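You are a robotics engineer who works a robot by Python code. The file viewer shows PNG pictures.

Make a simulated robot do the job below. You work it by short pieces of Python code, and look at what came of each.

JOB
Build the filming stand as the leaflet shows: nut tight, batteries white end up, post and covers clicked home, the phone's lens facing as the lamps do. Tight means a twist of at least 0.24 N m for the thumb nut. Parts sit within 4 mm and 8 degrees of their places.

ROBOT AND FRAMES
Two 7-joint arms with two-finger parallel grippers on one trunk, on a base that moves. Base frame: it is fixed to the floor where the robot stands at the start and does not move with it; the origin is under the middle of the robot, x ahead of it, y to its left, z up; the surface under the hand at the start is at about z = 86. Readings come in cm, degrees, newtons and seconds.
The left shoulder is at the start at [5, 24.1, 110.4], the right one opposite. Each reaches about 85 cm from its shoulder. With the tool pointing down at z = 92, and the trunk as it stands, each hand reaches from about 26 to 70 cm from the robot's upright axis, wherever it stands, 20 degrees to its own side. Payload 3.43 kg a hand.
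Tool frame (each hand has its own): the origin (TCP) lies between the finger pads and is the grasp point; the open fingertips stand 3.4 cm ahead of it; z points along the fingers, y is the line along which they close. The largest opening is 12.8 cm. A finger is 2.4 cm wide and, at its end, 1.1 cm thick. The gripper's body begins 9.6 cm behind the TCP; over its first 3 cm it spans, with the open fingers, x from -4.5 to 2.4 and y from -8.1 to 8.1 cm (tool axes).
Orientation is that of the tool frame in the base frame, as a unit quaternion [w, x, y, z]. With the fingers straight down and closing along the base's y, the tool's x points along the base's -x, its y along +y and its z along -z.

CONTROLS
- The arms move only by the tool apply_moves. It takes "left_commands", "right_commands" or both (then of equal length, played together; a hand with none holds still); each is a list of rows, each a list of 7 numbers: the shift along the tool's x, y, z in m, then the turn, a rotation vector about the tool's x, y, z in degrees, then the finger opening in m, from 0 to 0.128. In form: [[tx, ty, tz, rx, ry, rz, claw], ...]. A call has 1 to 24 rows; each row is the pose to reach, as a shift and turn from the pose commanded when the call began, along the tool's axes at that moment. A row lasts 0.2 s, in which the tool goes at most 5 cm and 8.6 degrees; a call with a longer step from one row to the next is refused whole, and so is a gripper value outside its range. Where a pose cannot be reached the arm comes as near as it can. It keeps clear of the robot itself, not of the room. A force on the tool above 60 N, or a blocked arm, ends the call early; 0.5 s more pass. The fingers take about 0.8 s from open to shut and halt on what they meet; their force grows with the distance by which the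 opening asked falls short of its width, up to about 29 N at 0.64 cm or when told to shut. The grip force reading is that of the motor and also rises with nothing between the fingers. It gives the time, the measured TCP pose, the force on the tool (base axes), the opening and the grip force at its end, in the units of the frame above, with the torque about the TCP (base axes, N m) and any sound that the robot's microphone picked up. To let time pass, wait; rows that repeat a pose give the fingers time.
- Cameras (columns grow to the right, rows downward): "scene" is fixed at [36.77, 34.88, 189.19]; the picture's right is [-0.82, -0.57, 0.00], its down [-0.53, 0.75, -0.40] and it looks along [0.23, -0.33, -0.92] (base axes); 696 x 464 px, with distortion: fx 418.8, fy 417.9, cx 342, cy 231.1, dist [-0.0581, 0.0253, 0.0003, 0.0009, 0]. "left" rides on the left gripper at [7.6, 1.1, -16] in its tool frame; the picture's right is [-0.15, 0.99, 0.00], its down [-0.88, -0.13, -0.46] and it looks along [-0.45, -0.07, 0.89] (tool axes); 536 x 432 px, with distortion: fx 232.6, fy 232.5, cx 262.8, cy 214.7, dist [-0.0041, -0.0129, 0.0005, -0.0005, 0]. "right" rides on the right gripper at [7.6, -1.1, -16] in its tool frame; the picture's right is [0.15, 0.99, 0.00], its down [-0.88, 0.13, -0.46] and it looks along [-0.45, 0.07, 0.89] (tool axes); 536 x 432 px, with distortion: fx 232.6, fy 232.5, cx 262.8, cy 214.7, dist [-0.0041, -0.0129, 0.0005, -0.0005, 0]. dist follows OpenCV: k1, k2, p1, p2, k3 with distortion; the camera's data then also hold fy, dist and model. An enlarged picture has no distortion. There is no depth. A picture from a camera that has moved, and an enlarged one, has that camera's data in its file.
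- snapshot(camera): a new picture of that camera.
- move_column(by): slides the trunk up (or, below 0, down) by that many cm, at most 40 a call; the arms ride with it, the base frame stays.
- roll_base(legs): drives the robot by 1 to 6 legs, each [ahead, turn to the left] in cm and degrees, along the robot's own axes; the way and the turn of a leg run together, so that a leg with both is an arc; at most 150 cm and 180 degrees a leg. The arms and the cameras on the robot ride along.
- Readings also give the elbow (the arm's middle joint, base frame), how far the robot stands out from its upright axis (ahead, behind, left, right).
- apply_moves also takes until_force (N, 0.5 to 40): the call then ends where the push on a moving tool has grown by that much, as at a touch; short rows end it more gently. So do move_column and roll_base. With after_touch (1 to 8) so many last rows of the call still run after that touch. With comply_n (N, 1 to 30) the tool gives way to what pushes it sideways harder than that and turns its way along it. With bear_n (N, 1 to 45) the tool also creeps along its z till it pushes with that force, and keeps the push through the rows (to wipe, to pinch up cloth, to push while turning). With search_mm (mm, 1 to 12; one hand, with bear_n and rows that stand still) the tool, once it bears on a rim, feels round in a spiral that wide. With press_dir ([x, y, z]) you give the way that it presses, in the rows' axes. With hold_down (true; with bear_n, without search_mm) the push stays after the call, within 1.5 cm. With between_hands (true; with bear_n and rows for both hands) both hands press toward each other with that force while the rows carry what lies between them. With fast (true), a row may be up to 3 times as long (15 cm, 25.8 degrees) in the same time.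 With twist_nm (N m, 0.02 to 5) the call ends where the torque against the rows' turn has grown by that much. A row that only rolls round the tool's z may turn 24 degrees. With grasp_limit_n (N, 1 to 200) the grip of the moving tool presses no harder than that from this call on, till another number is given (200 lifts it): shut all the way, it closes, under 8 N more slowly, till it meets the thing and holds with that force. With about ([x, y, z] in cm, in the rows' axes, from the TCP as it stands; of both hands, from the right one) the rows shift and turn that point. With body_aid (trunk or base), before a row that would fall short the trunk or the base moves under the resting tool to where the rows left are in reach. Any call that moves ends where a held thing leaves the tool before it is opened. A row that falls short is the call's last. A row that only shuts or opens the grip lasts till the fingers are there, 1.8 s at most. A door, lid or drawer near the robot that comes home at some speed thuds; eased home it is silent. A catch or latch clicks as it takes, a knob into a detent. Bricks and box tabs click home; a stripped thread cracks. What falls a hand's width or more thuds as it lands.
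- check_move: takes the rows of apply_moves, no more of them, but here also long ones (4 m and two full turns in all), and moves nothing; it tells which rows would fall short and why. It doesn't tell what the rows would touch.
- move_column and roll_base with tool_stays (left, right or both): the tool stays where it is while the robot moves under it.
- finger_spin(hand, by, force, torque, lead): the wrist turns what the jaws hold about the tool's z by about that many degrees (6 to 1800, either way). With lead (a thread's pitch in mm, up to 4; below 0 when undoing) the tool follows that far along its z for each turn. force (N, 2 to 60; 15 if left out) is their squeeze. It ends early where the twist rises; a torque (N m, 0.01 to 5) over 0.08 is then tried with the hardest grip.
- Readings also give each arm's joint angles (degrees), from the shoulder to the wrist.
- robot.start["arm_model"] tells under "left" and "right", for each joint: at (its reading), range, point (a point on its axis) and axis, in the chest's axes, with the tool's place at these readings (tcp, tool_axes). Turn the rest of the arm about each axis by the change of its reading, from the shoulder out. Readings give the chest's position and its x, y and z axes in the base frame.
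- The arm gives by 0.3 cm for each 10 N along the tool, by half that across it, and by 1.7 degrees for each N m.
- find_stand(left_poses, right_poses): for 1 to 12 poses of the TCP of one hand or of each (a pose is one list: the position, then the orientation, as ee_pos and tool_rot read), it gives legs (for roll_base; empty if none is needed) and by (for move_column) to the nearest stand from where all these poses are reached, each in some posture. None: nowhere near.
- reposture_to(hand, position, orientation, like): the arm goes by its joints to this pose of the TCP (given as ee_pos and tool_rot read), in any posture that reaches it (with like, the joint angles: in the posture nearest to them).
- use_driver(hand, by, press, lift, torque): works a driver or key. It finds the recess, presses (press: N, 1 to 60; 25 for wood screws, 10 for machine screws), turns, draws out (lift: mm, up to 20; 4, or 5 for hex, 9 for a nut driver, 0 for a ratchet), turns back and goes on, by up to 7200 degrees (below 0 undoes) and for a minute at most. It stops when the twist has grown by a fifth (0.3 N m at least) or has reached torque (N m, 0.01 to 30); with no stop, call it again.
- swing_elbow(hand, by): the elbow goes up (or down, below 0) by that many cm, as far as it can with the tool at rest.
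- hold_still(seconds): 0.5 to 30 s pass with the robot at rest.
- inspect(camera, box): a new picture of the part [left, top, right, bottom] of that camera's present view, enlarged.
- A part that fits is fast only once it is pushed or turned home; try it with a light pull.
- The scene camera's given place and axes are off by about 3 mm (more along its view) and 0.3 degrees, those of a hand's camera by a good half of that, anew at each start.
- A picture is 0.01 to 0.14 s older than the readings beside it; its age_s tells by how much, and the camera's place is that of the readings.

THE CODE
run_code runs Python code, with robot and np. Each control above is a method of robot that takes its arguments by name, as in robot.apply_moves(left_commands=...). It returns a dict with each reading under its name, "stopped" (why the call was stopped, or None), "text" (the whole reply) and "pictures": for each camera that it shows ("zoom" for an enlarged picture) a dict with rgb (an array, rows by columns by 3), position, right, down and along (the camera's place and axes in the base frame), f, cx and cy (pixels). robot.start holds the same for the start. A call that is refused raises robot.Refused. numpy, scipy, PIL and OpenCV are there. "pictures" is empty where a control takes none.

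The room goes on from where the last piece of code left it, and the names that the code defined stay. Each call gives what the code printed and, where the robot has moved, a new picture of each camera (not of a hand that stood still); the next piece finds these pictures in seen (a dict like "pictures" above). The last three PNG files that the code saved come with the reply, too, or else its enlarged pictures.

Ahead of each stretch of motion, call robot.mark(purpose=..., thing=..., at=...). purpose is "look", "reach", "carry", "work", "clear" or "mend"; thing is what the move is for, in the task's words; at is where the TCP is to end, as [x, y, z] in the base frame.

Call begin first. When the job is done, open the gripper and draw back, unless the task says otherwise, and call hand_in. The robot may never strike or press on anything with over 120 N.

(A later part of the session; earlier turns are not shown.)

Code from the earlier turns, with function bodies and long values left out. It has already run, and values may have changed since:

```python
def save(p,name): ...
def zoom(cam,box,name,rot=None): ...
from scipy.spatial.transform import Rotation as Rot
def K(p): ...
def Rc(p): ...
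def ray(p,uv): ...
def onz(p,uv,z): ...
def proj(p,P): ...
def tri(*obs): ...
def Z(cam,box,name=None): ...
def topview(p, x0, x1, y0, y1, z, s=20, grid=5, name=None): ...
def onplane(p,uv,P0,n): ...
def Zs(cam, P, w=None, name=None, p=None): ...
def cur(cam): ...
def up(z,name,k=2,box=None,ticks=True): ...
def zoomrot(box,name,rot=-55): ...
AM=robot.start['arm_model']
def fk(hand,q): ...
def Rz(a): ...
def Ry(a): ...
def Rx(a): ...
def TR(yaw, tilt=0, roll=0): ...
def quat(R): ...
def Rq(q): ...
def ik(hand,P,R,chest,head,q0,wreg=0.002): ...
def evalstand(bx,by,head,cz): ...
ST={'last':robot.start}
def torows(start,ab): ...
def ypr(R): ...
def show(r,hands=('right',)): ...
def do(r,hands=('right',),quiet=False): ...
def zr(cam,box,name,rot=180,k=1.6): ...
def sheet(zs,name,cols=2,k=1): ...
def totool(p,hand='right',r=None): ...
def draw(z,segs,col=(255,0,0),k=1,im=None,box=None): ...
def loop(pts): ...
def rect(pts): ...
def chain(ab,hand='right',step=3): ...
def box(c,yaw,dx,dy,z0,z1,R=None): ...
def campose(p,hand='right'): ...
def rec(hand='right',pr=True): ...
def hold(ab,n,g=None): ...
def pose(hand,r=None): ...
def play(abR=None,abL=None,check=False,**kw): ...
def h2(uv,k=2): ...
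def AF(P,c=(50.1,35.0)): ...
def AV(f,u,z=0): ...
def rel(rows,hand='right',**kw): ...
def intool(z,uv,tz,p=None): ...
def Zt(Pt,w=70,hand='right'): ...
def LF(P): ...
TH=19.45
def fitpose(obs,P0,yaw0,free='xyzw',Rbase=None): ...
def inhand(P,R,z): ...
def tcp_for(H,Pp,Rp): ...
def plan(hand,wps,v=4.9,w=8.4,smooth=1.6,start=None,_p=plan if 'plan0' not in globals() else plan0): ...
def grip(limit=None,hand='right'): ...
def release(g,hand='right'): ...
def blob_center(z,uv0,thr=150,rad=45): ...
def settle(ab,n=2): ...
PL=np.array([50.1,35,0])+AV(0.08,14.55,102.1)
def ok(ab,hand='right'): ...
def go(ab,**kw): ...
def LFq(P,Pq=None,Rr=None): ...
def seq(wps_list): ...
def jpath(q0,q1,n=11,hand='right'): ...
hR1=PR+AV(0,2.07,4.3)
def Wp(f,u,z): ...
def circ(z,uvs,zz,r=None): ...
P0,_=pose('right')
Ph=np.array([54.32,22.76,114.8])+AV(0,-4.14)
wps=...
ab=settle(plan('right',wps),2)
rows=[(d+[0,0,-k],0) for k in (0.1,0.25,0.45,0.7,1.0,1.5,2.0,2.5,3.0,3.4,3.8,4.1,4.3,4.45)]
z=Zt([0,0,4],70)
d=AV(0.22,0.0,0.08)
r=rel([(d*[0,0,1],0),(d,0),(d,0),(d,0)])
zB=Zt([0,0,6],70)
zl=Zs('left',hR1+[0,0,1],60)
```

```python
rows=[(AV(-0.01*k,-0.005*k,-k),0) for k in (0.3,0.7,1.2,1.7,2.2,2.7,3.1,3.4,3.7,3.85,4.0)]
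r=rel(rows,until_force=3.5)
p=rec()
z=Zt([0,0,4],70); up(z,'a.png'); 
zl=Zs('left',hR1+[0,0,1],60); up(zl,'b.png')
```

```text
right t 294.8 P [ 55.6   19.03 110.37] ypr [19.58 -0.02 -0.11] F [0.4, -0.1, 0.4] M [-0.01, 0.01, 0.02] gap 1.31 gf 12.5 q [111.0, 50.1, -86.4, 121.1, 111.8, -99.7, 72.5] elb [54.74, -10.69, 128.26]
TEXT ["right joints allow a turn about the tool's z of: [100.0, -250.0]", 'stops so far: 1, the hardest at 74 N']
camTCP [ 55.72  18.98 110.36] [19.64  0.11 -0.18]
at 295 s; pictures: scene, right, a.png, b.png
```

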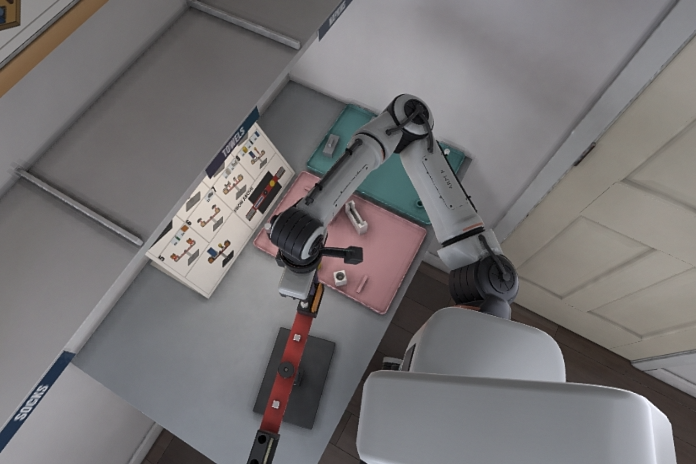

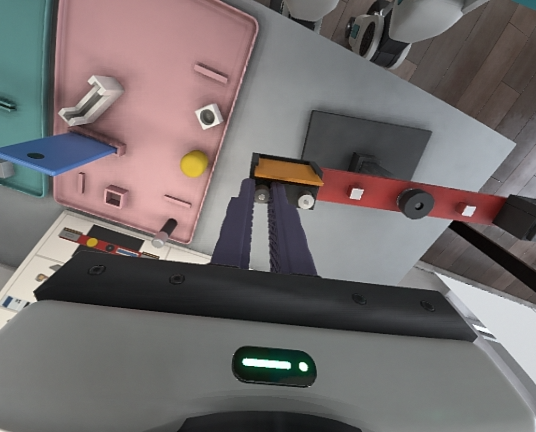

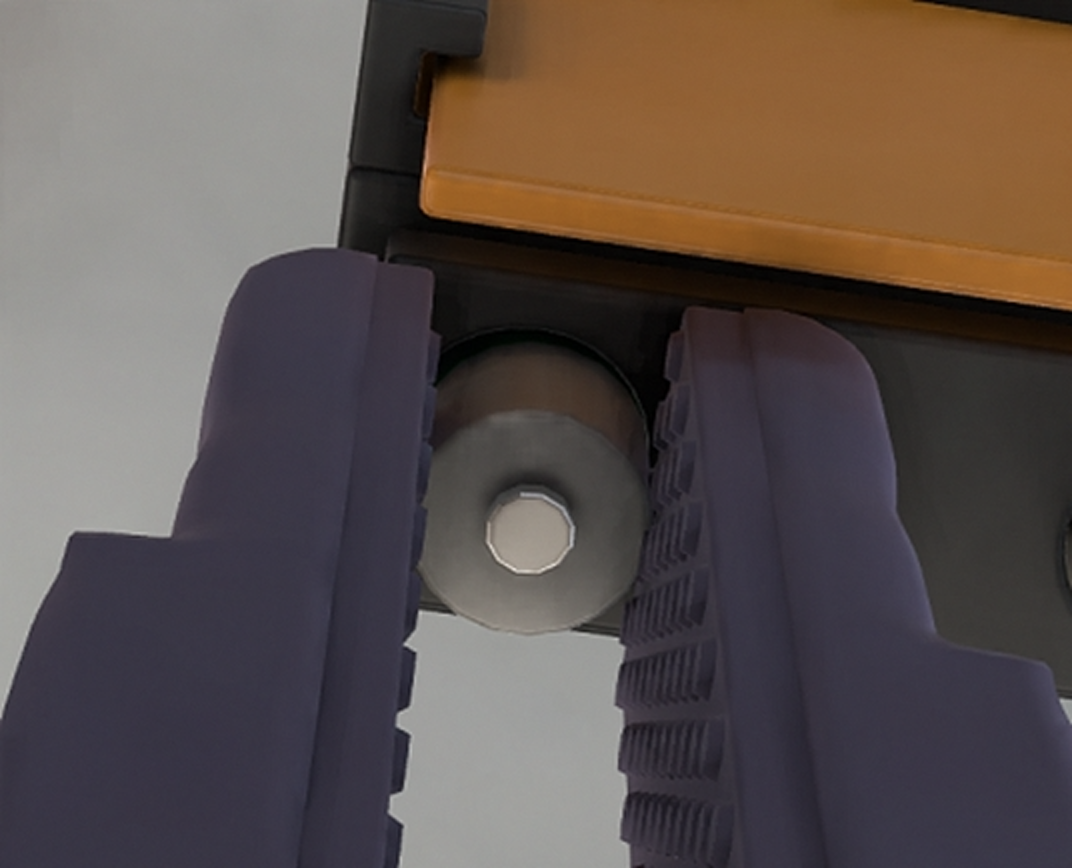

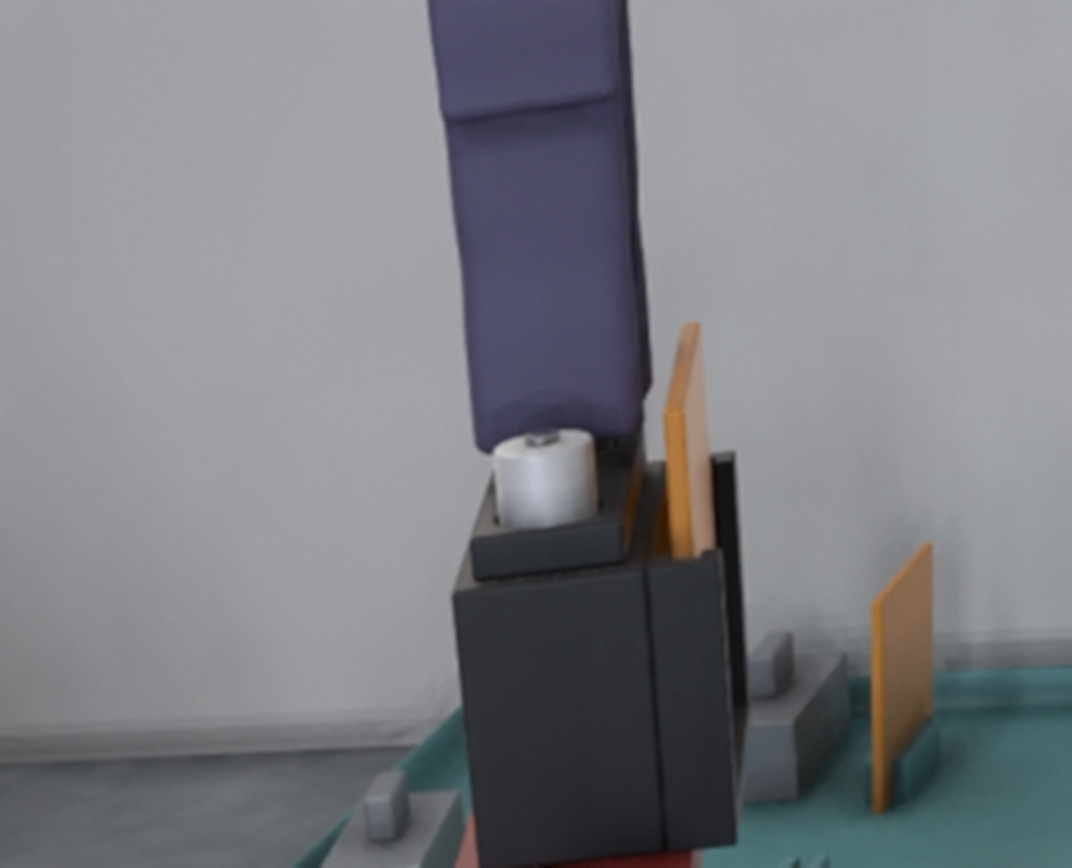

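```python
P0,_=pose('right')
F2=np.array([69.85,-33.2,94.0]); RF=TR(-84)
w1=[dict(P=P0+[0,0,3.0],v=2.0),dict(P=Wp(-1.0,-24,113.3),R=TR(12)),dict(P=[56,-1,104],R=TR(-18)),dict(P=[60,-19,101],R=TR(-52)),dict(P=F2+[-0.5,1,5.0],R=RF),dict(P=F2+[0,0,3.2],v=2),dict(P=F2+[0,0,2.2],v=1.0)]
ab=settle(plan('right',w1),2); print(len(ab),ok(ab)); chain(ab,step=2)
PhL=PL+AV(-1.98,0,0)*1; PhL[2]=113.9
w2=[dict(P=F2,t=1),dict(P=F2+[0,0,3.5],v=2),dict(P=[59,-19,101],R=TR(-78)),dict(P=[55,-1,104],R=TR(-74)),dict(P=Wp(-5,-25,116),R=TR(TH-90)),dict(P=Wp(-4,5,116)),dict(P=PhL+[0,0,1.5]),dict(P=PhL),dict(P=PhL-[0,0,3.7])]
ab2=seq([w1,w2]); print(len(ab2),ok(ab2)); chain(ab2[len(ab)-2:],step=3)
```

```text
21 True
[ 55.7  19.  111. ] 0.0 [ 111.   50.  -86.  121.  112. -100.   72.] elb [ 55. -10. 129.] wr [ 56.  19. 135.]
[ 56.3  16.2 113.3] 0.0 [ 114.   55.  -85.  120.  115. -104.   71.] elb [ 53. -13. 129.] wr [ 56.  16. 137.]
[ 56.8   8.4 110.7] 0.0 [ 113.   71.  -86.  125.  111. -106.   73.] elb [ 48. -19. 125.] wr [ 57.   8. 134.]
[ 56.2   1.5 105.8] 0.0 [ 109.   87.  -90.  131.  103. -104.   76.] elb [ 42. -24. 122.] wr [ 56.   1. 129.]
[ 57.2  -6.4 103.1] 0.0 [ 107.  100.  -92.  126.   96. -103.   74.] elb [ 35. -26. 119.] wr [ 57.  -6. 127.]
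[ 59.1 -14.9 101.7] 0.0 [ 106.  107.  -93.  115.   91. -103.   71.] elb [ 32. -26. 119.] wr [ 59. -15. 125.]
[ 62.4 -22.4 100.5] 0.0 [ 104.  105.  -94.   98.   88. -100.   72.] elb [ 33. -26. 119.] wr [ 62. -22. 124.]
[ 67.  -29.   99.5] 0.0 [103.  96. -96.  75.  87. -96.  73.] elb [ 37. -25. 120.] wr [ 67. -29. 123.]
[ 69.7 -32.9  97.5] 0.0 [100.  89. -99.  57.  90. -91.  71.] elb [ 41. -24. 121.] wr [ 70. -33. 121.]
[ 69.8 -33.2  96.2] 0.0 [  98.   89. -101.   56.   91.  -88.   70.] elb [ 41. -24. 121.] wr [ 70. -33. 120.]
[ 69.8 -33.2  96.2] 0.0 [  98.   89. -101.   56.   91.  -88.   70.] elb [ 41. -24. 121.] wr [ 70. -33. 120.]
[ 69.8 -33.2  96.2] 0.0 [  98.   89. -101.   56.   91.  -88.   70.] elb [ 41. -24. 121.] wr [ 70. -33. 120.]
44 True
[ 69.8 -33.2  95.5] 0.0 [  97.   89. -101.   56.   92.  -87.   70.] elb [ 41. -24. 121.] wr [ 70. -33. 119.]
[ 68.6 -31.6  97.7] 0.0 [ 99.  92. -97.  64.  89. -92.  74.] elb [ 39. -25. 120.] wr [ 69. -32. 121.]
[ 60.4 -20.7 100.6] 0.0 [ 101.  108.  -91.  104.   89. -100.   94.] elb [ 31. -26. 119.] wr [ 60. -21. 124.]
[ 56.4  -7.3 103. ] 0.0 [ 103.  103.  -88.  127.   96. -103.  119.] elb [ 34. -26. 120.] wr [ 56.  -7. 127.]
[ 54.4   4.2 109.8] 0.0 [ 111.   81.  -83.  132.  112. -108.  145.] elb [ 44. -22. 123.] wr [ 54.   4. 133.]
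[ 51.9  15.4 116. ] 0.0 [ 119.   55.  -81.  124.  123. -106.  165.] elb [ 52. -13. 130.] wr [ 52.  15. 140.]
[ 47.6  29.1 116. ] 0.0 [135.  27. -99. 114. 131. -86. 172.] elb [ 52.  -1. 140.] wr [ 48.  29. 140.]
[ 44.1  42.9 115.7] 0.0 [ 136.   -0. -102.   91.  136.  -81.  172.] elb [ 49.  13. 143.] wr [ 44.  43. 139.]
[ 43.5  48.1 110.2] 0.0 [ 132.  -11. -106.   84.  135.  -75.  172.] elb [ 48.  19. 140.] wr [ 43.  48. 134.]
[ 43.5  48.1 110.2] 0.0 [ 132.  -11. -106.   84.  135.  -75.  172.] elb [ 48.  19. 140.] wr [ 43.  48. 134.]
at 295 s; pictures: scene
```

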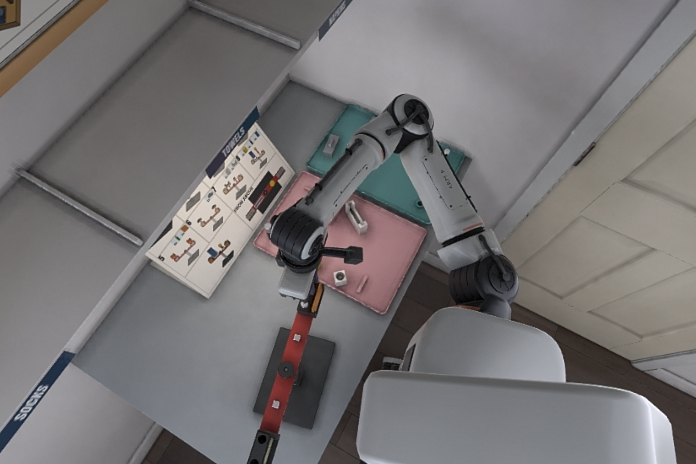

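```python
print(np.array(AM['right']['range']))
for ex in (8,16,25,40):
    w3=w2+[dict(R=TR(TH-90-ex))]
    ab3=seq([w1,w3]); print(ex,ok(ab3))
```

```text
[[ -66.  170.]
 [ -23.  147.]
 [-147.  147.]
 [   2.  144.]
 [-164.  164.]
 [-115.  115.]
 [-172.  172.]]
8 True
CHECK right hand would fall short: row 24 (row 24: the arm would meet the robot's body; short by 0.1 cm and 5.0 degrees; another posture of the arm reaches the last pose; with body_aid the robot looks for a place from which the rows are in reach)
16 False
CHECK right hand would fall short: row 23, 24 (row 23: the arm would meet the robot's body; short by 0.4 cm and 4.0 degrees; another posture of the arm reaches the last pose; with body_aid the robot looks for a place from which the rows are in reach)
25 False
CHECK right hand would fall short: row 22, 23, 24 (row 22: the arm would meet the robot's body; short by 0.4 cm and 2.0 degrees; another posture of the arm reaches the last pose; with body_aid the robot looks for a place from which the rows are in reach)
40 False
at 295 s; pictures: scene
```

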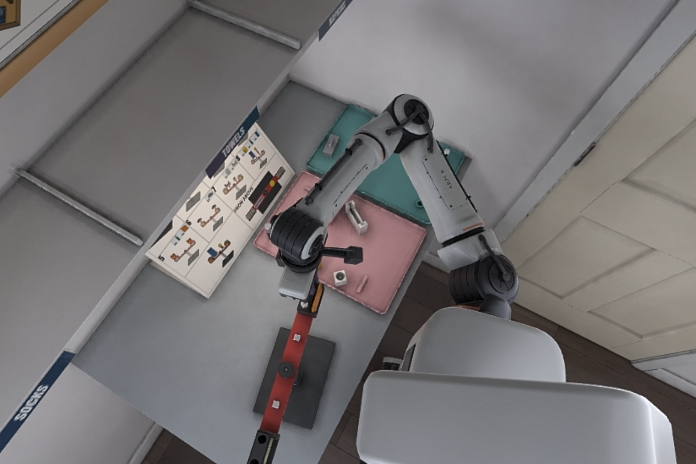

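```python
robot.mark(purpose='clear',thing='battery',at=[55.7,19,113.3])
r=release(2.6)
P0,_=pose('right')
w1=[dict(P=P0+[0,0,3.0],v=2.0),dict(P=Wp(-1.0,-24,113.3),R=TR(12)),dict(P=[56,-1,104],R=TR(-18)),dict(P=[60,-19,101],R=TR(-52)),dict(P=F2+[-0.5,1.5,5.0],R=RF),dict(P=F2+[0,0,3.2],v=2),dict(P=F2+[0,0,2.2],v=1.0)]
ab=settle(plan('right',w1),2)
robot.mark(purpose='reach',thing='filter',at=F2.tolist())
r=go(ab)
p=rec()
za=Zt([0,0,4.6],110); up(za,'a.png')
zl=Zs('left',hR1+[0,0,1],60); up(zl,'b.png')
```

```text
right t 295.8 P [ 55.6   19.03 110.36] ypr [19.58 -0.02 -0.11] F [-0.6, -0.1, -1.2] M [-0.01, 0.0, -0.02] gap 2.58 gf 0.0 q [111.0, 50.1, -86.4, 121.1, 111.9, -99.6, 72.5] elb [54.74, -10.69, 128.26]
TEXT ["right joints allow a turn about the tool's z of: [100.0, -250.0]", 'stops so far: 1, the hardest at 74 N']
right t 300.1 P [ 69.81 -33.39  96.08] ypr [-83.84  -0.17  -0.15] F [-0.2, -0.4, -1.1] M [-0.02, 0.03, 0.05] gap 2.58 gf 0.0 q [97.0, 88.3, -99.0, 55.3, 91.3, -88.8, 69.4] elb [41.06, -24.18, 120.38]
TEXT ["right joints allow a turn about the tool's z of: [100.0, -240.0]", 'stops so far: 1, the hardest at 74 N']
camTCP [ 69.67 -33.49  95.98] [-83.76  -0.04  -0.26]
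at 300 s; pictures: scene, right, a.png, b.png
```

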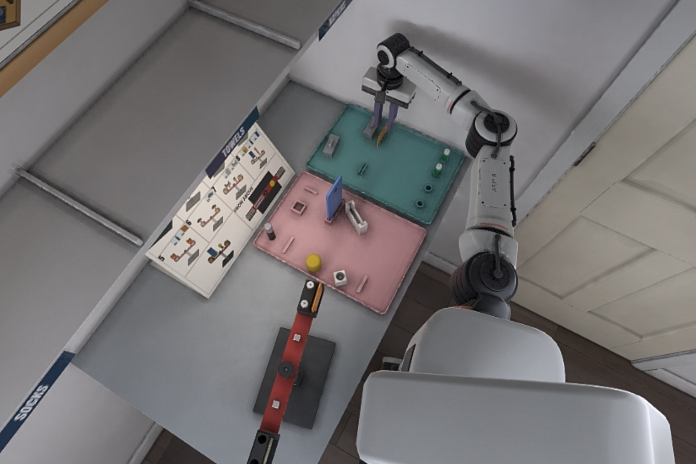

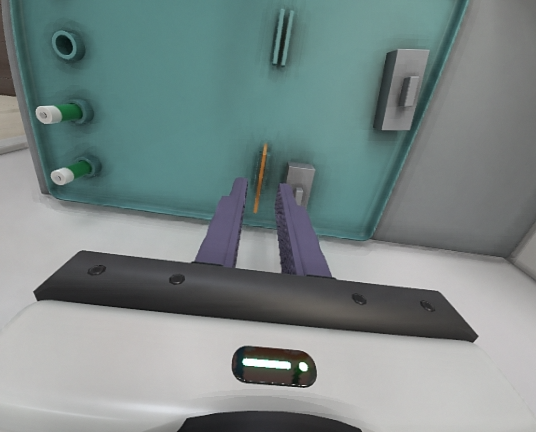

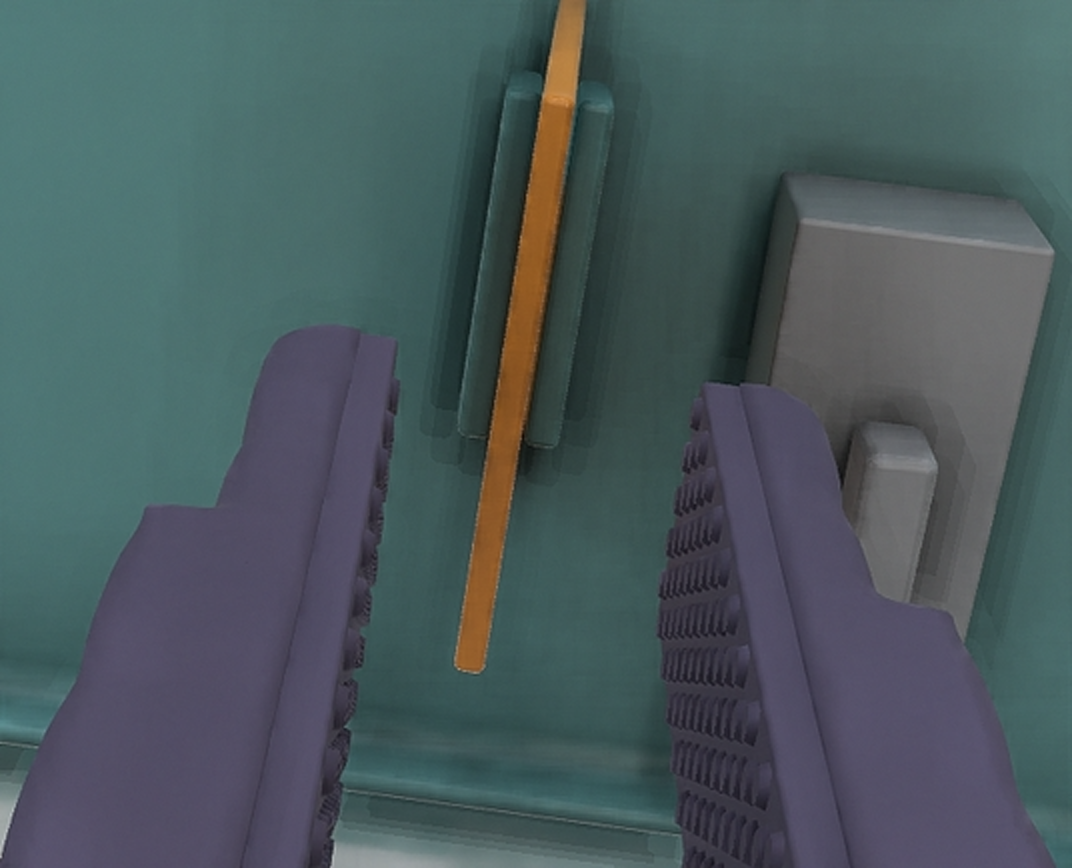

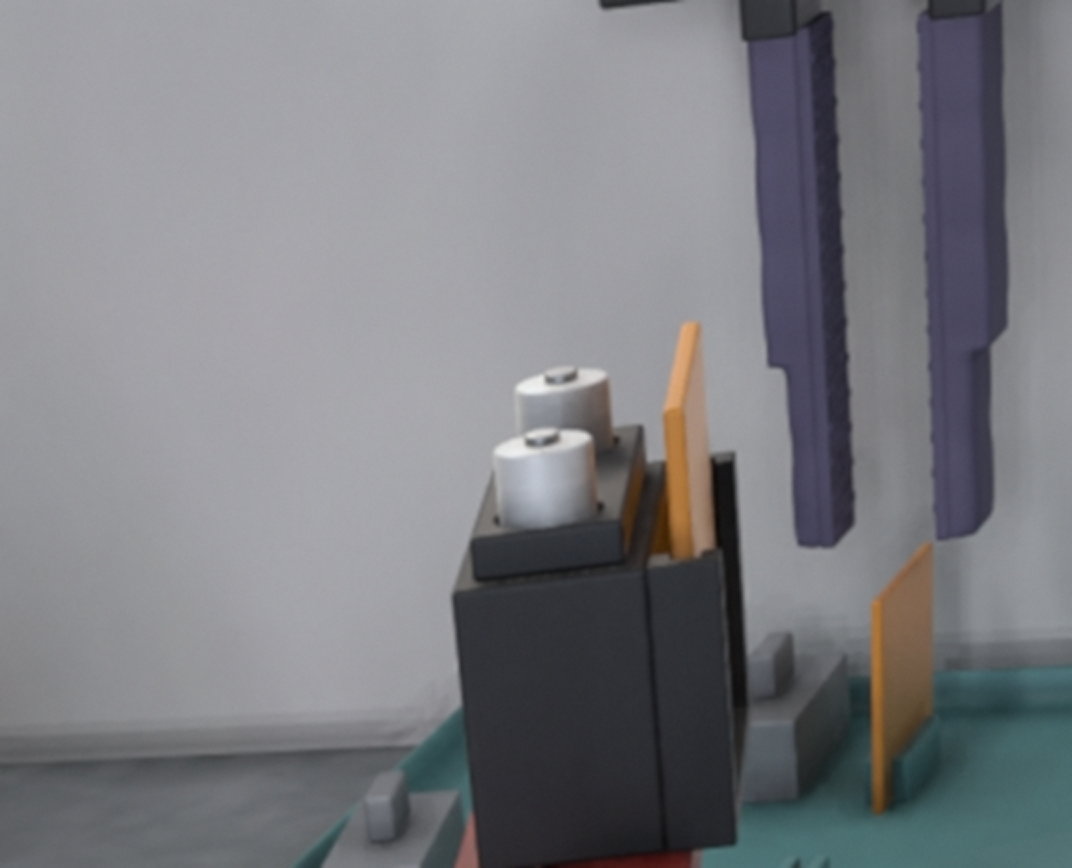

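```python
Pc,Rcam=campose(za); Pm,_=pose('right'); zt=(Pc[2]+Pm[2])/2-91.6
a=intool(za,h2((559,96)),zt); b=intool(za,h2((470,671)),zt); print(a,b,(a+b)/2,np.linalg.norm(a-b),np.degrees(np.arctan2(a[1]-b[1],a[0]-b[0])))
p=ST['pic_right']
zc1=Zs('right',[80.5,-22.2,88],110,p=p); up(zc1,'a.png')
zc2=Zs('right',[74.3,-34.7,88],90,p=p); up(zc2,'b.png')
zb12=Zs('right',[50.6,-34.5,90],120,p=p); up(zb12,'c.png')
```

```text
[ 3.27359653 -0.23446529  4.37961676] [-2.51758386 -0.26687139  4.37961676] [ 0.37800634 -0.25066834  4.37961676] 5.791271052135344 0.32061056812941285
at 300 s; pictures: a.png, b.png, c.png
```

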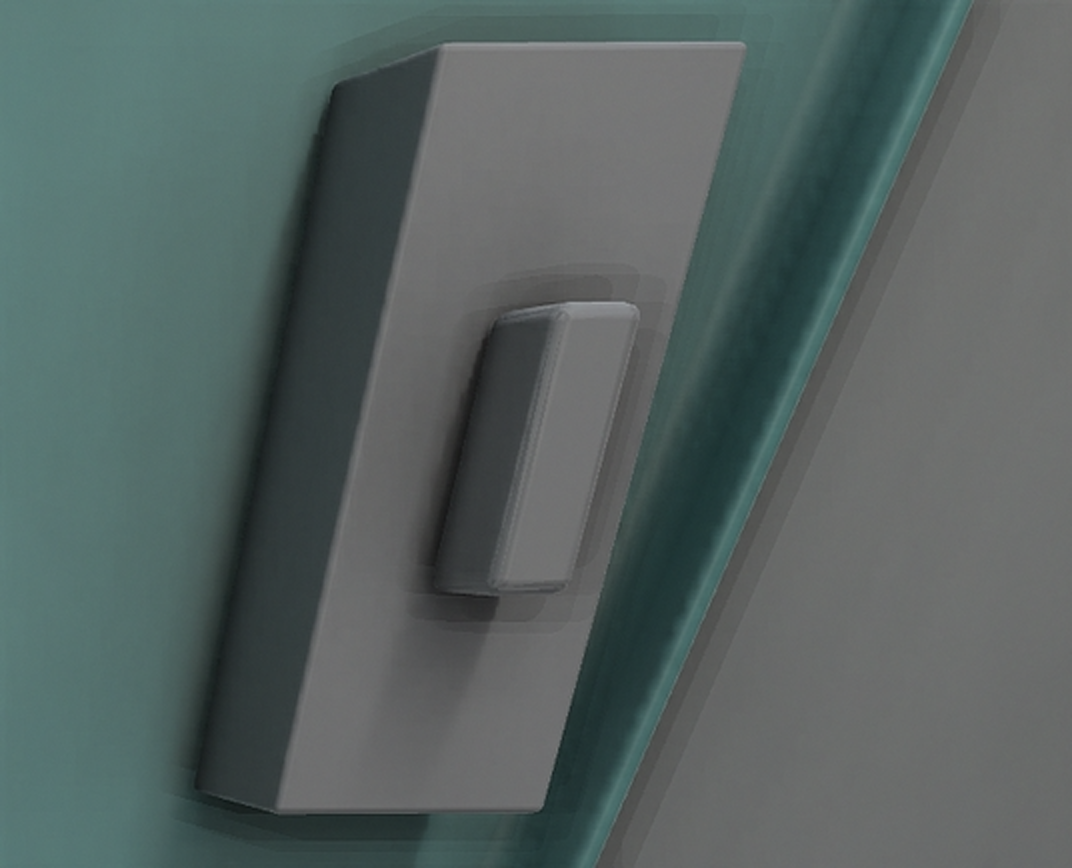

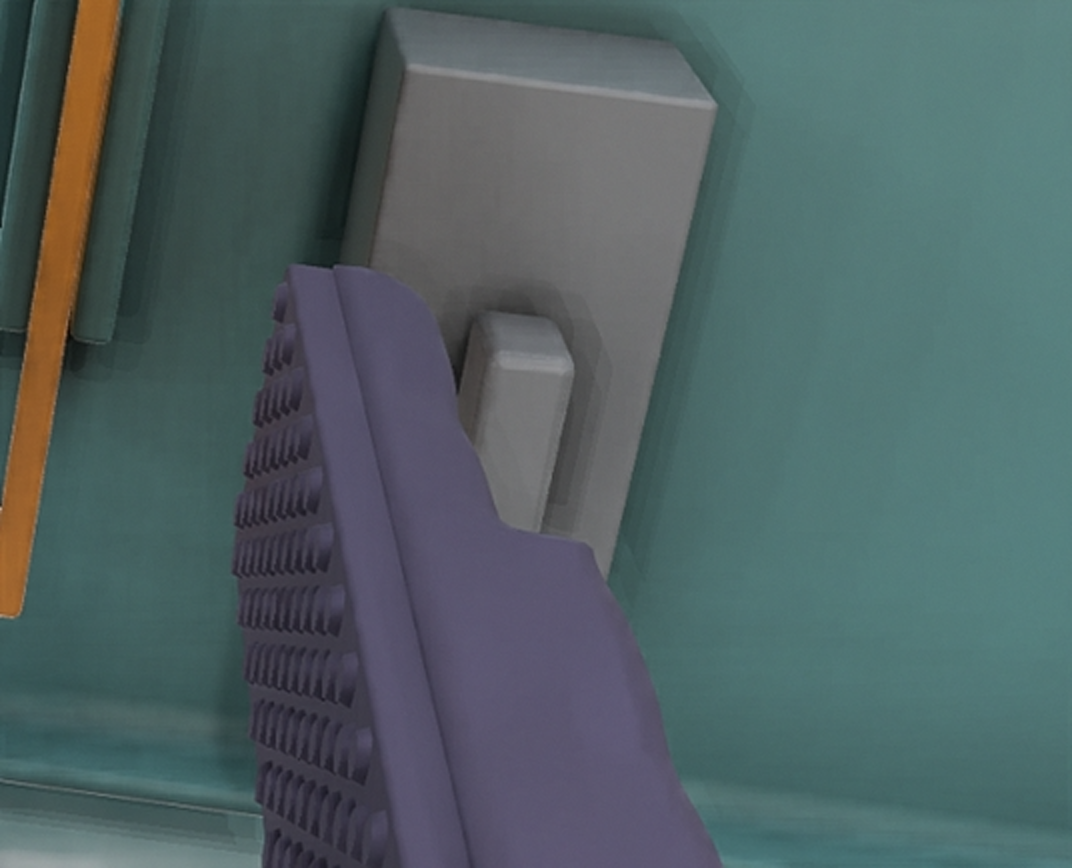

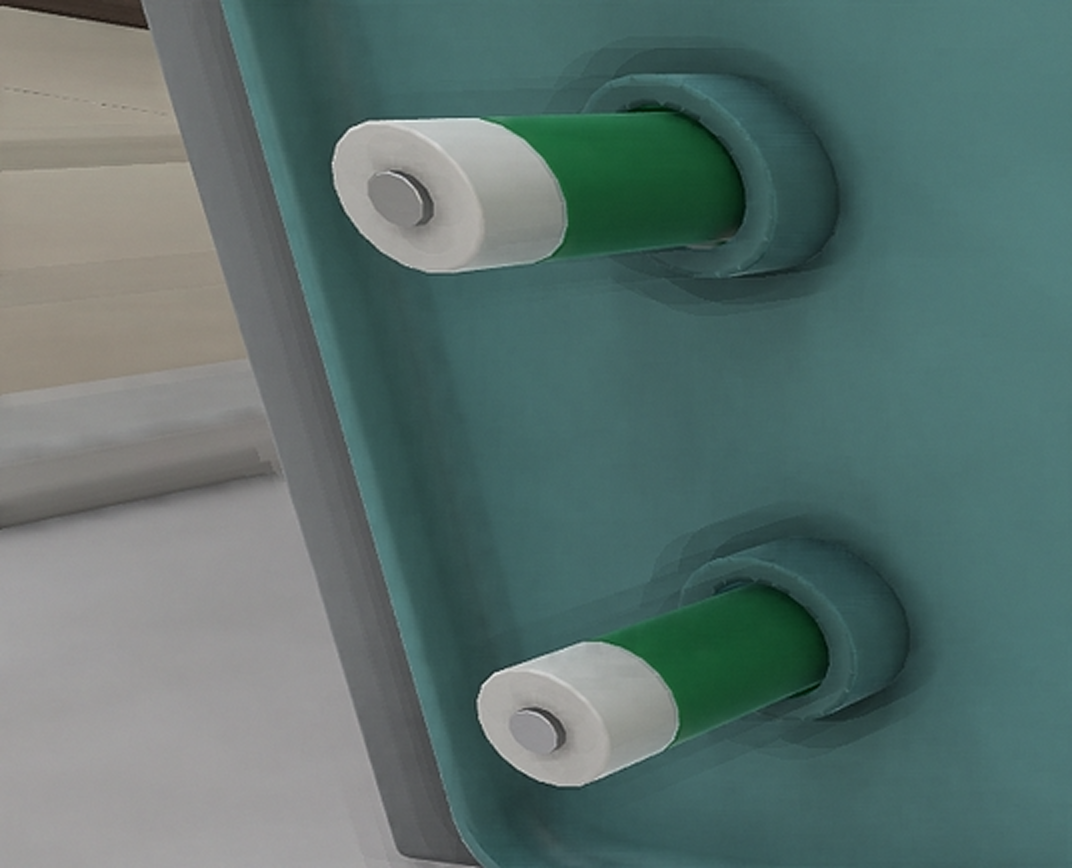

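```python
d=Rcam@np.array([0.2,-0.3,0]); d[2]=-2.1
r=rel([(d*[1,1,0.5],2.6),(d,2.6),(d,2.6),(d,2.6)])
p=rec(); za=Zt([0,0,3.5],110); up(za,'a.png')
```

```text
right t 301.0 P [ 69.33 -32.97  93.96] ypr [-83.84  -0.17  -0.15] F [0.2, 0.3, 0.4] M [-0.02, -0.02, -0.02] gap 2.58 gf 0.1 q [94.4, 89.2, -100.5, 57.2, 93.4, -85.1, 70.3] elb [40.9, -23.97, 120.24]
TEXT ["right joints allow a turn about the tool's z of: [100.0, -240.0]", 'stops so far: 1, the hardest at 74 N']
camTCP [ 69.31 -33.18  93.94] [-83.81  -0.05  -0.15]
at 301 s; pictures: scene, right, a.png
```

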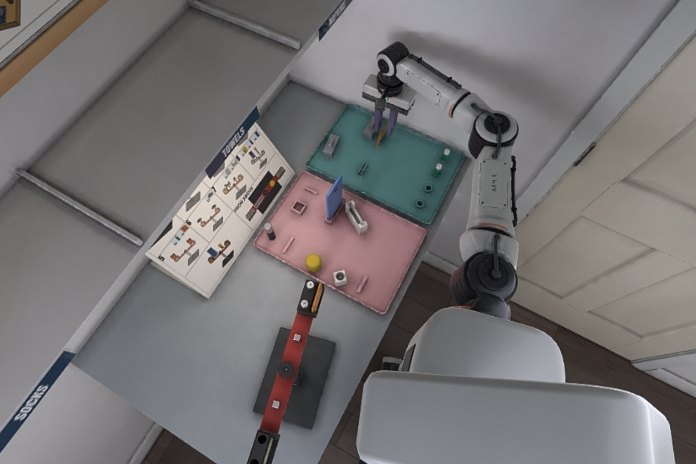

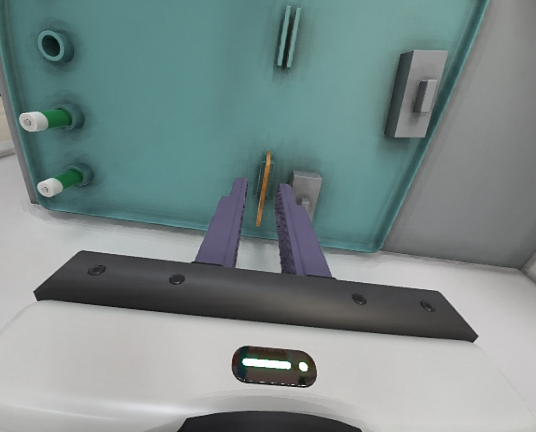

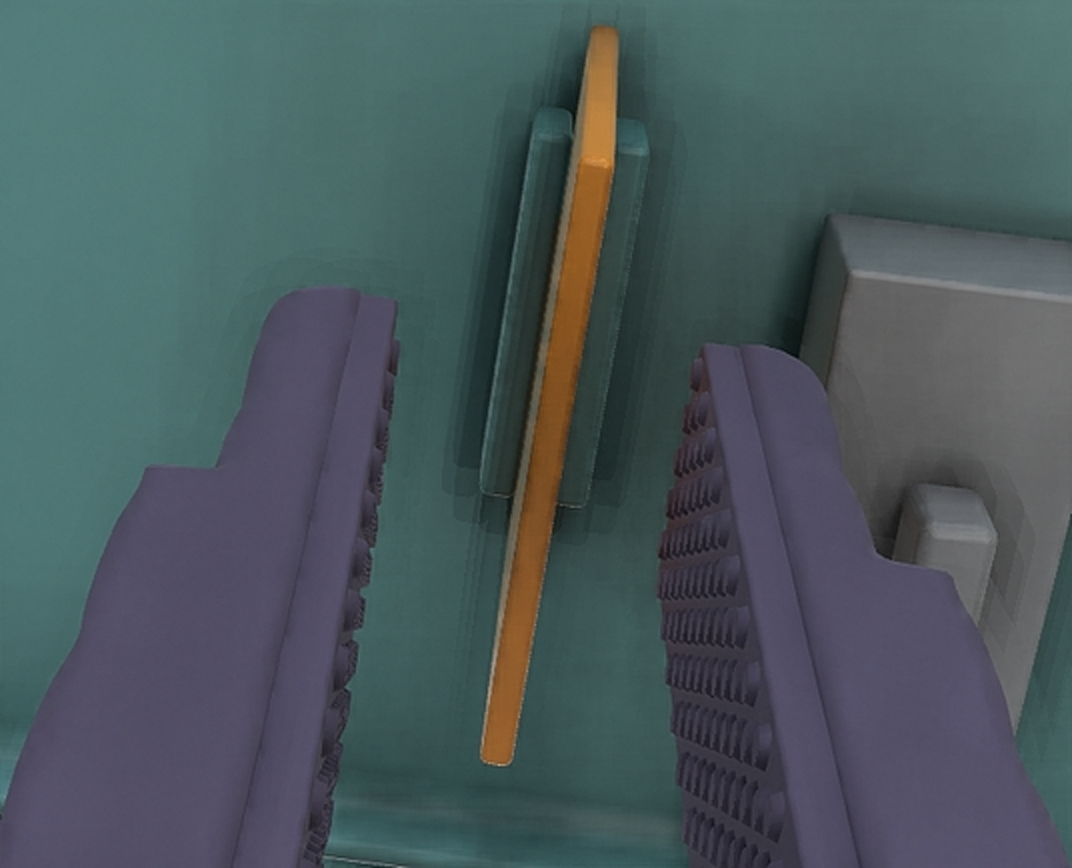

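```python
Pc,Rcam=campose(za); zt=2.35
a=intool(za,h2((597,160)),zt); b=intool(za,h2((497,764)),zt); print(a,b,(a+b)/2,np.linalg.norm(a-b),np.degrees(np.arctan2(a[1]-b[1],a[0]-b[0])))
print(intool(za,h2((605,28)),7.55))
P0,_=pose('right')
PhL=PL+AV(-1.98,0,0); PhL[2]=113.9
w2=[dict(P=P0+[0,0,3.6],v=2),dict(P=[60,-20,101],R=TR(-48)),dict(P=[55,-1,104],R=TR(-6)),dict(P=Wp(-6,-24,116.3),R=TR(28)),dict(P=Wp(-4.5,0,116.3),R=TR(75)),dict(P=PhL+[0,0,1.8],R=TR(TH+90)),dict(P=PhL+[0,0,0.8],v=1.2),dict(P=PhL,v=0.6)]
ab=settle(plan('right',w2),2); print(len(ab),ok(ab)); chain(ab,step=2)
print([tuple(AF(a[0]).round(1).tolist()) for a in ab])
```

```text
[2.92867919 0.11959182 2.35      ] [-2.83370252  0.0883138   2.35      ] [0.04748834 0.10395281 2.35      ] 5.762466599223075 0.310996560347814
[2.94860012 0.31010885 7.55      ]
CHECK right hand would fall short: row 20, 21, 22, 23, 24 (row 20: joint 5, 7 at its end (1 is at the shoulder); short by 3.0 cm and 161.0 degrees; another posture of the arm reaches the last pose; with body_aid the robot looks for a place from which the rows are in reach)
31 False
[ 69.3 -33.2  94.6] 0.0 [  95.   90. -100.   58.   93.  -86.   70.] elb [ 41. -24. 120.] wr [ 69. -33. 118.]
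[ 68.4 -31.9  97.7] 0.0 [ 98.  93. -96.  65.  89. -92.  71.] elb [ 39. -25. 120.] wr [ 68. -32. 121.]
[ 64.2 -26.   99.4] 0.0 [ 99. 102. -92.  88.  88. -97.  68.] elb [ 34. -26. 120.] wr [ 64. -26. 123.]
[ 60.2 -19.8 101. ] 0.0 [ 100.  108.  -90.  106.   90. -101.   65.] elb [ 31. -26. 119.] wr [ 60. -20. 125.]
[ 58.  -12.4 102.2] 0.0 [ 101.  106.  -88.  120.   93. -103.   64.] elb [ 32. -26. 119.] wr [ 58. -12. 126.]
[ 56.   -4.9 103.4] 0.0 [ 103.  100.  -87.  130.   98. -103.   64.] elb [ 36. -26. 120.] wr [ 56.  -5. 127.]
[ 54.4   1.6 106.9] 0.0 [ 107.   88.  -83.  134.  107. -106.   65.] elb [ 41. -24. 122.] wr [ 54.   2. 130.]
[ 53.2   7.2 112.9] 0.0 [ 113.   74.  -78.  130.  118. -111.   63.] elb [ 47. -20. 125.] wr [ 53.   7. 136.]
[ 51.5  13.8 116.3] 0.0 [ 116.   58.  -76.  126.  124. -109.   60.] elb [ 52. -14. 129.] wr [ 51.  14. 140.]
[ 49.1  22.  116.3] 0.0 [ 115.   41.  -75.  122.  123. -105.   56.] elb [ 56.  -6. 131.] wr [ 49.  22. 140.]
[ 46.8  30.1 116.3] 0.0 [ 114.   24.  -75.  113.  120. -102.   47.] elb [ 57.   3. 133.] wr [ 47.  30. 140.]
[ 45.2  37.6 116.1] 0.0 [ 113.    9.  -76.  101.  116. -102.   32.] elb [ 57.  11. 133.] wr [ 45.  38. 140.]
[ 44.   44.6 115.8] 0.0 [ 112.   -4.  -77.   87.  112. -102.   13.] elb [ 54.  17. 132.] wr [ 44.  45. 139.]
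[ 43.5  48.1 114.7] 0.0 [ 111.  -10.  -78.   80.  109. -102.    3.] elb [ 53.  20. 132.] wr [ 43.  48. 138.]
[ 43.5  48.1 113.9] 0.0 [ 110.  -10.  -78.   81.  109. -101.    4.] elb [ 53.  20. 131.] wr [ 43.  48. 138.]
[ 43.5  48.1 113.9] 0.0 [ 110.  -10.  -78.   81.  109. -101.    4.] elb [ 53.  20. 131.] wr [ 43.  48. 138.]
[ 43.5  48.1 113.9] 0.0 [ 110.  -10.  -78.   81.  109. -101.    4.] elb [ 53.  20. 131.] wr [ 43.  48. 138.]
[(-4.6, -70.7, 94.6), (-4.6, -70.6, 96.3), (-5.0, -69.1, 97.7), (-6.0, -65.8, 98.6), (-7.0, -62.2, 99.4), (-8.0, -58.6, 100.2), (-8.7, -55.0, 101.0), (-8.6, -51.2, 101.6), (-8.3, -47.3, 102.2), (-8.0, -43.5, 102.8), (-7.7, -39.6, 103.4), (-7.4, -36.0, 104.4), (-7.0, -32.9, 106.9), (-6.7, -30.1, 109.9), (-6.4, -27.2, 112.8), (-6.1, -24.2, 115.4), (-5.8, -20.4, 116.3), (-5.5, -16.2, 116.3), (-5.2, -12.0, 116.3), (-5.0, -7.7, 116.3), (-4.7, -3.5, 116.3), (-4.3, 0.5, 116.3), (-3.8, 4.1, 116.1), (-3.1, 7.6, 116.0), (-2.5, 11.1, 115.8), (-2.0, 13.8, 115.5), (-1.9, 14.6, 114.7), (-1.9, 14.6, 114.1), (-1.9, 14.6, 113.9), (-1.9, 14.6, 113.9), (-1.9, 14.6, 113.9)]
at 301 s; pictures: scene
```

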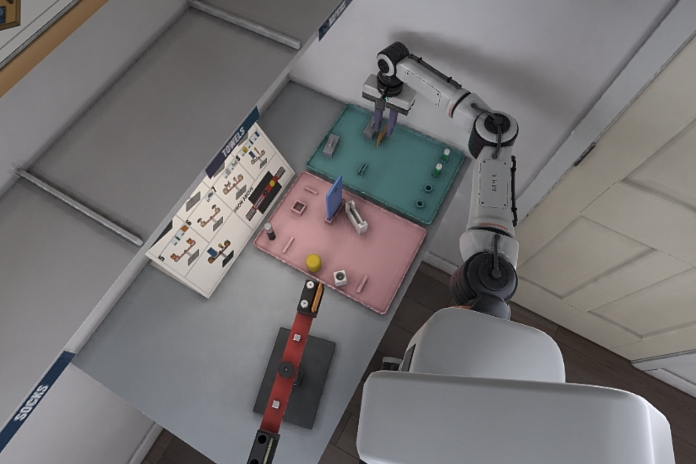

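```python
def torows(start,ab):
    P0,R0_=start; out=[]; prev=np.zeros(3)
    for P,R,g in ab:
        rv=np.degrees(Rot.from_matrix(R0_.T@R).as_rotvec()); n=np.linalg.norm(rv)
        if n>90:
            alt=rv*(n-360)/n
            if np.linalg.norm(alt-prev)<np.linalg.norm(rv-prev): rv=alt
        prev=rv
        out.append([*map(float,R0_.T@(P-P0)/100),*map(float,rv),float(np.clip(g/100,0,.128))])
    return out
print(ok(ab))
d=Rcam@np.array([0,0.16,0]); d[2]=0
r=rel([(d,1.2),(d,1.2)],grasp_limit_n=14)
r=grip(14)
p=rec(); za=Zt([0,0,3.5],110); up(za,'a.png')
```

```text
True
right t 302.1 P [ 69.63 -33.1   94.  ] ypr [-84.    -0.01  -0.16] F [0.0, 0.2, 0.7] M [-0.03, 0.04, 0.03] gap 1.21 gf 0.0 q [94.2, 88.7, -100.4, 56.4, 93.6, -85.1, 70.2] elb [41.11, -24.0, 120.05]
TEXT ["right joints allow a turn about the tool's z of: [100.0, -240.0]", 'stops so far: 1, the hardest at 74 N']
right t 303.3 P [ 69.63 -33.11  94.  ] ypr [-84.    -0.01  -0.16] F [0.7, -0.3, -1.4] M [0.01, -0.01, -0.01] gap 0.19 gf 15.1 q [94.2, 88.8, -100.4, 56.5, 93.6, -85.0, 70.3] elb [41.39, -24.07, 120.37]
TEXT ["right joints allow a turn about the tool's z of: [100.0, -240.0]", 'stops so far: 1, the hardest at 74 N']
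camTCP [ 69.38 -33.14  93.95] [-84.06  -0.1   -0.19]
at 303 s; pictures: scene, right, a.png
```

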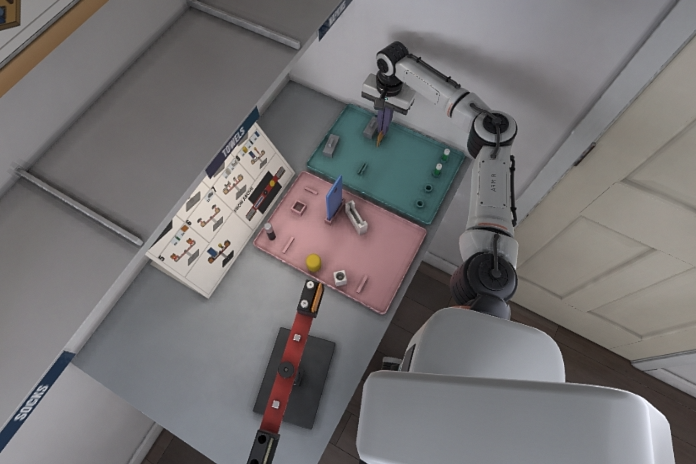

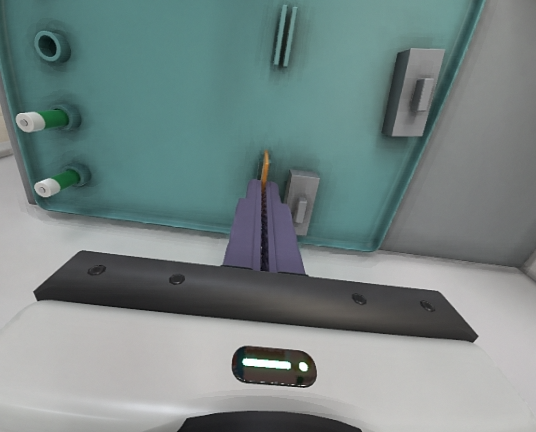

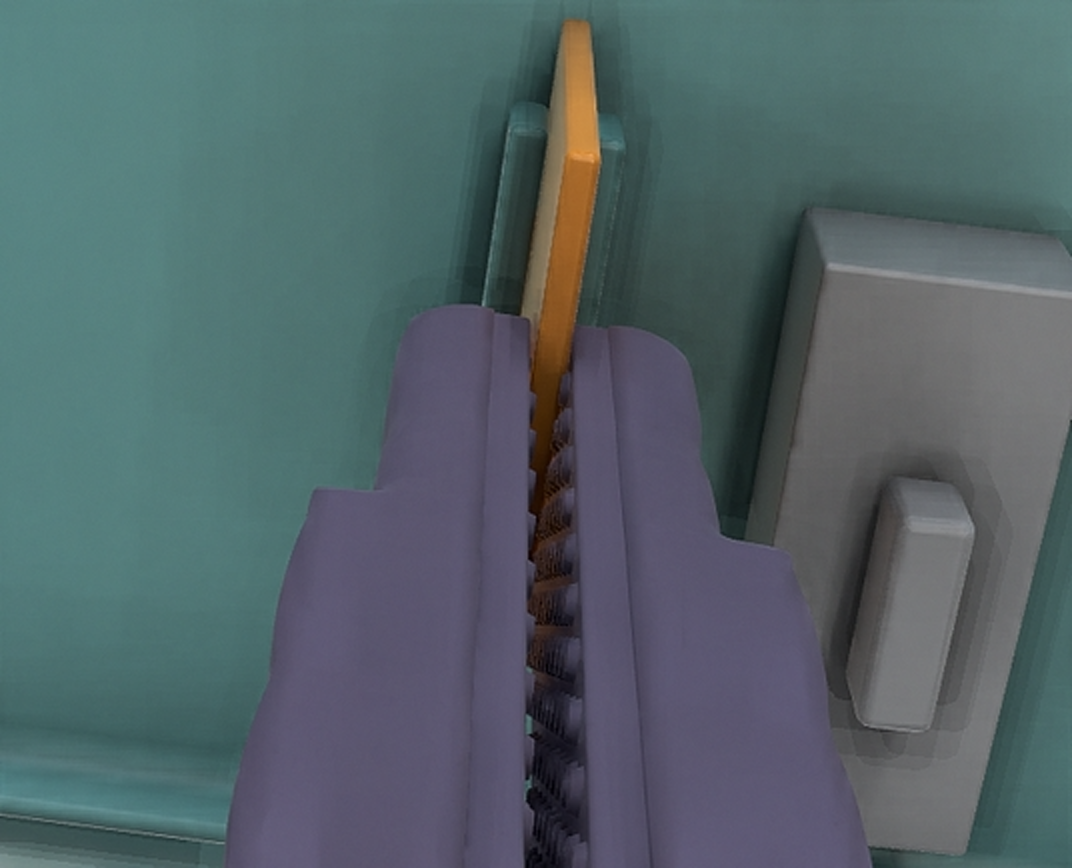

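```python
zc2b=Zs('right',[74.3,-34.7,88],90,p=ST['pic_right'])
P0,_=pose('right')
w2=[dict(P=P0+[0,0,3.6],v=2),dict(P=[60,-20,101],R=TR(-48)),dict(P=[55,-1,104],R=TR(-6)),dict(P=Wp(-6,-24,116.3),R=TR(28)),dict(P=Wp(-4.5,0,116.3),R=TR(75)),dict(P=PhL+[0,0,1.8],R=TR(TH+90)),dict(P=PhL+[0,0,0.8],v=1.2),dict(P=PhL,v=0.6)]
ab=settle(plan('right',w2),2)
robot.mark(purpose='carry',thing='filter',at=PhL.tolist())
r=go(ab)
p=rec()
zB=Zt([0,0,7],110); up(zB,'a.png')
zl=Zs('left',PL+AV(-1,0,4.5),110); up(zl,'b.png')
```

```text
right t 310.1 P [ 43.71  47.93 114.02] ypr [109.22   0.2   -0.28] F [0.3, 0.0, -1.4] M [0.0, 0.0, 0.01] gap 0.22 gf 14.5 q [110.8, -9.2, -79.2, 80.9, 109.1, -99.9, 3.2] elb [53.07, 20.21, 131.52]
TEXT ["right joints allow a turn about the tool's z of: [190.0, -170.0]", 'stops so far: 1, the hardest at 74 N']
camTCP [ 43.73  48.11 113.92] [109.26   0.21  -0.14]
at 310 s; pictures: scene, right, a.png, b.png
```

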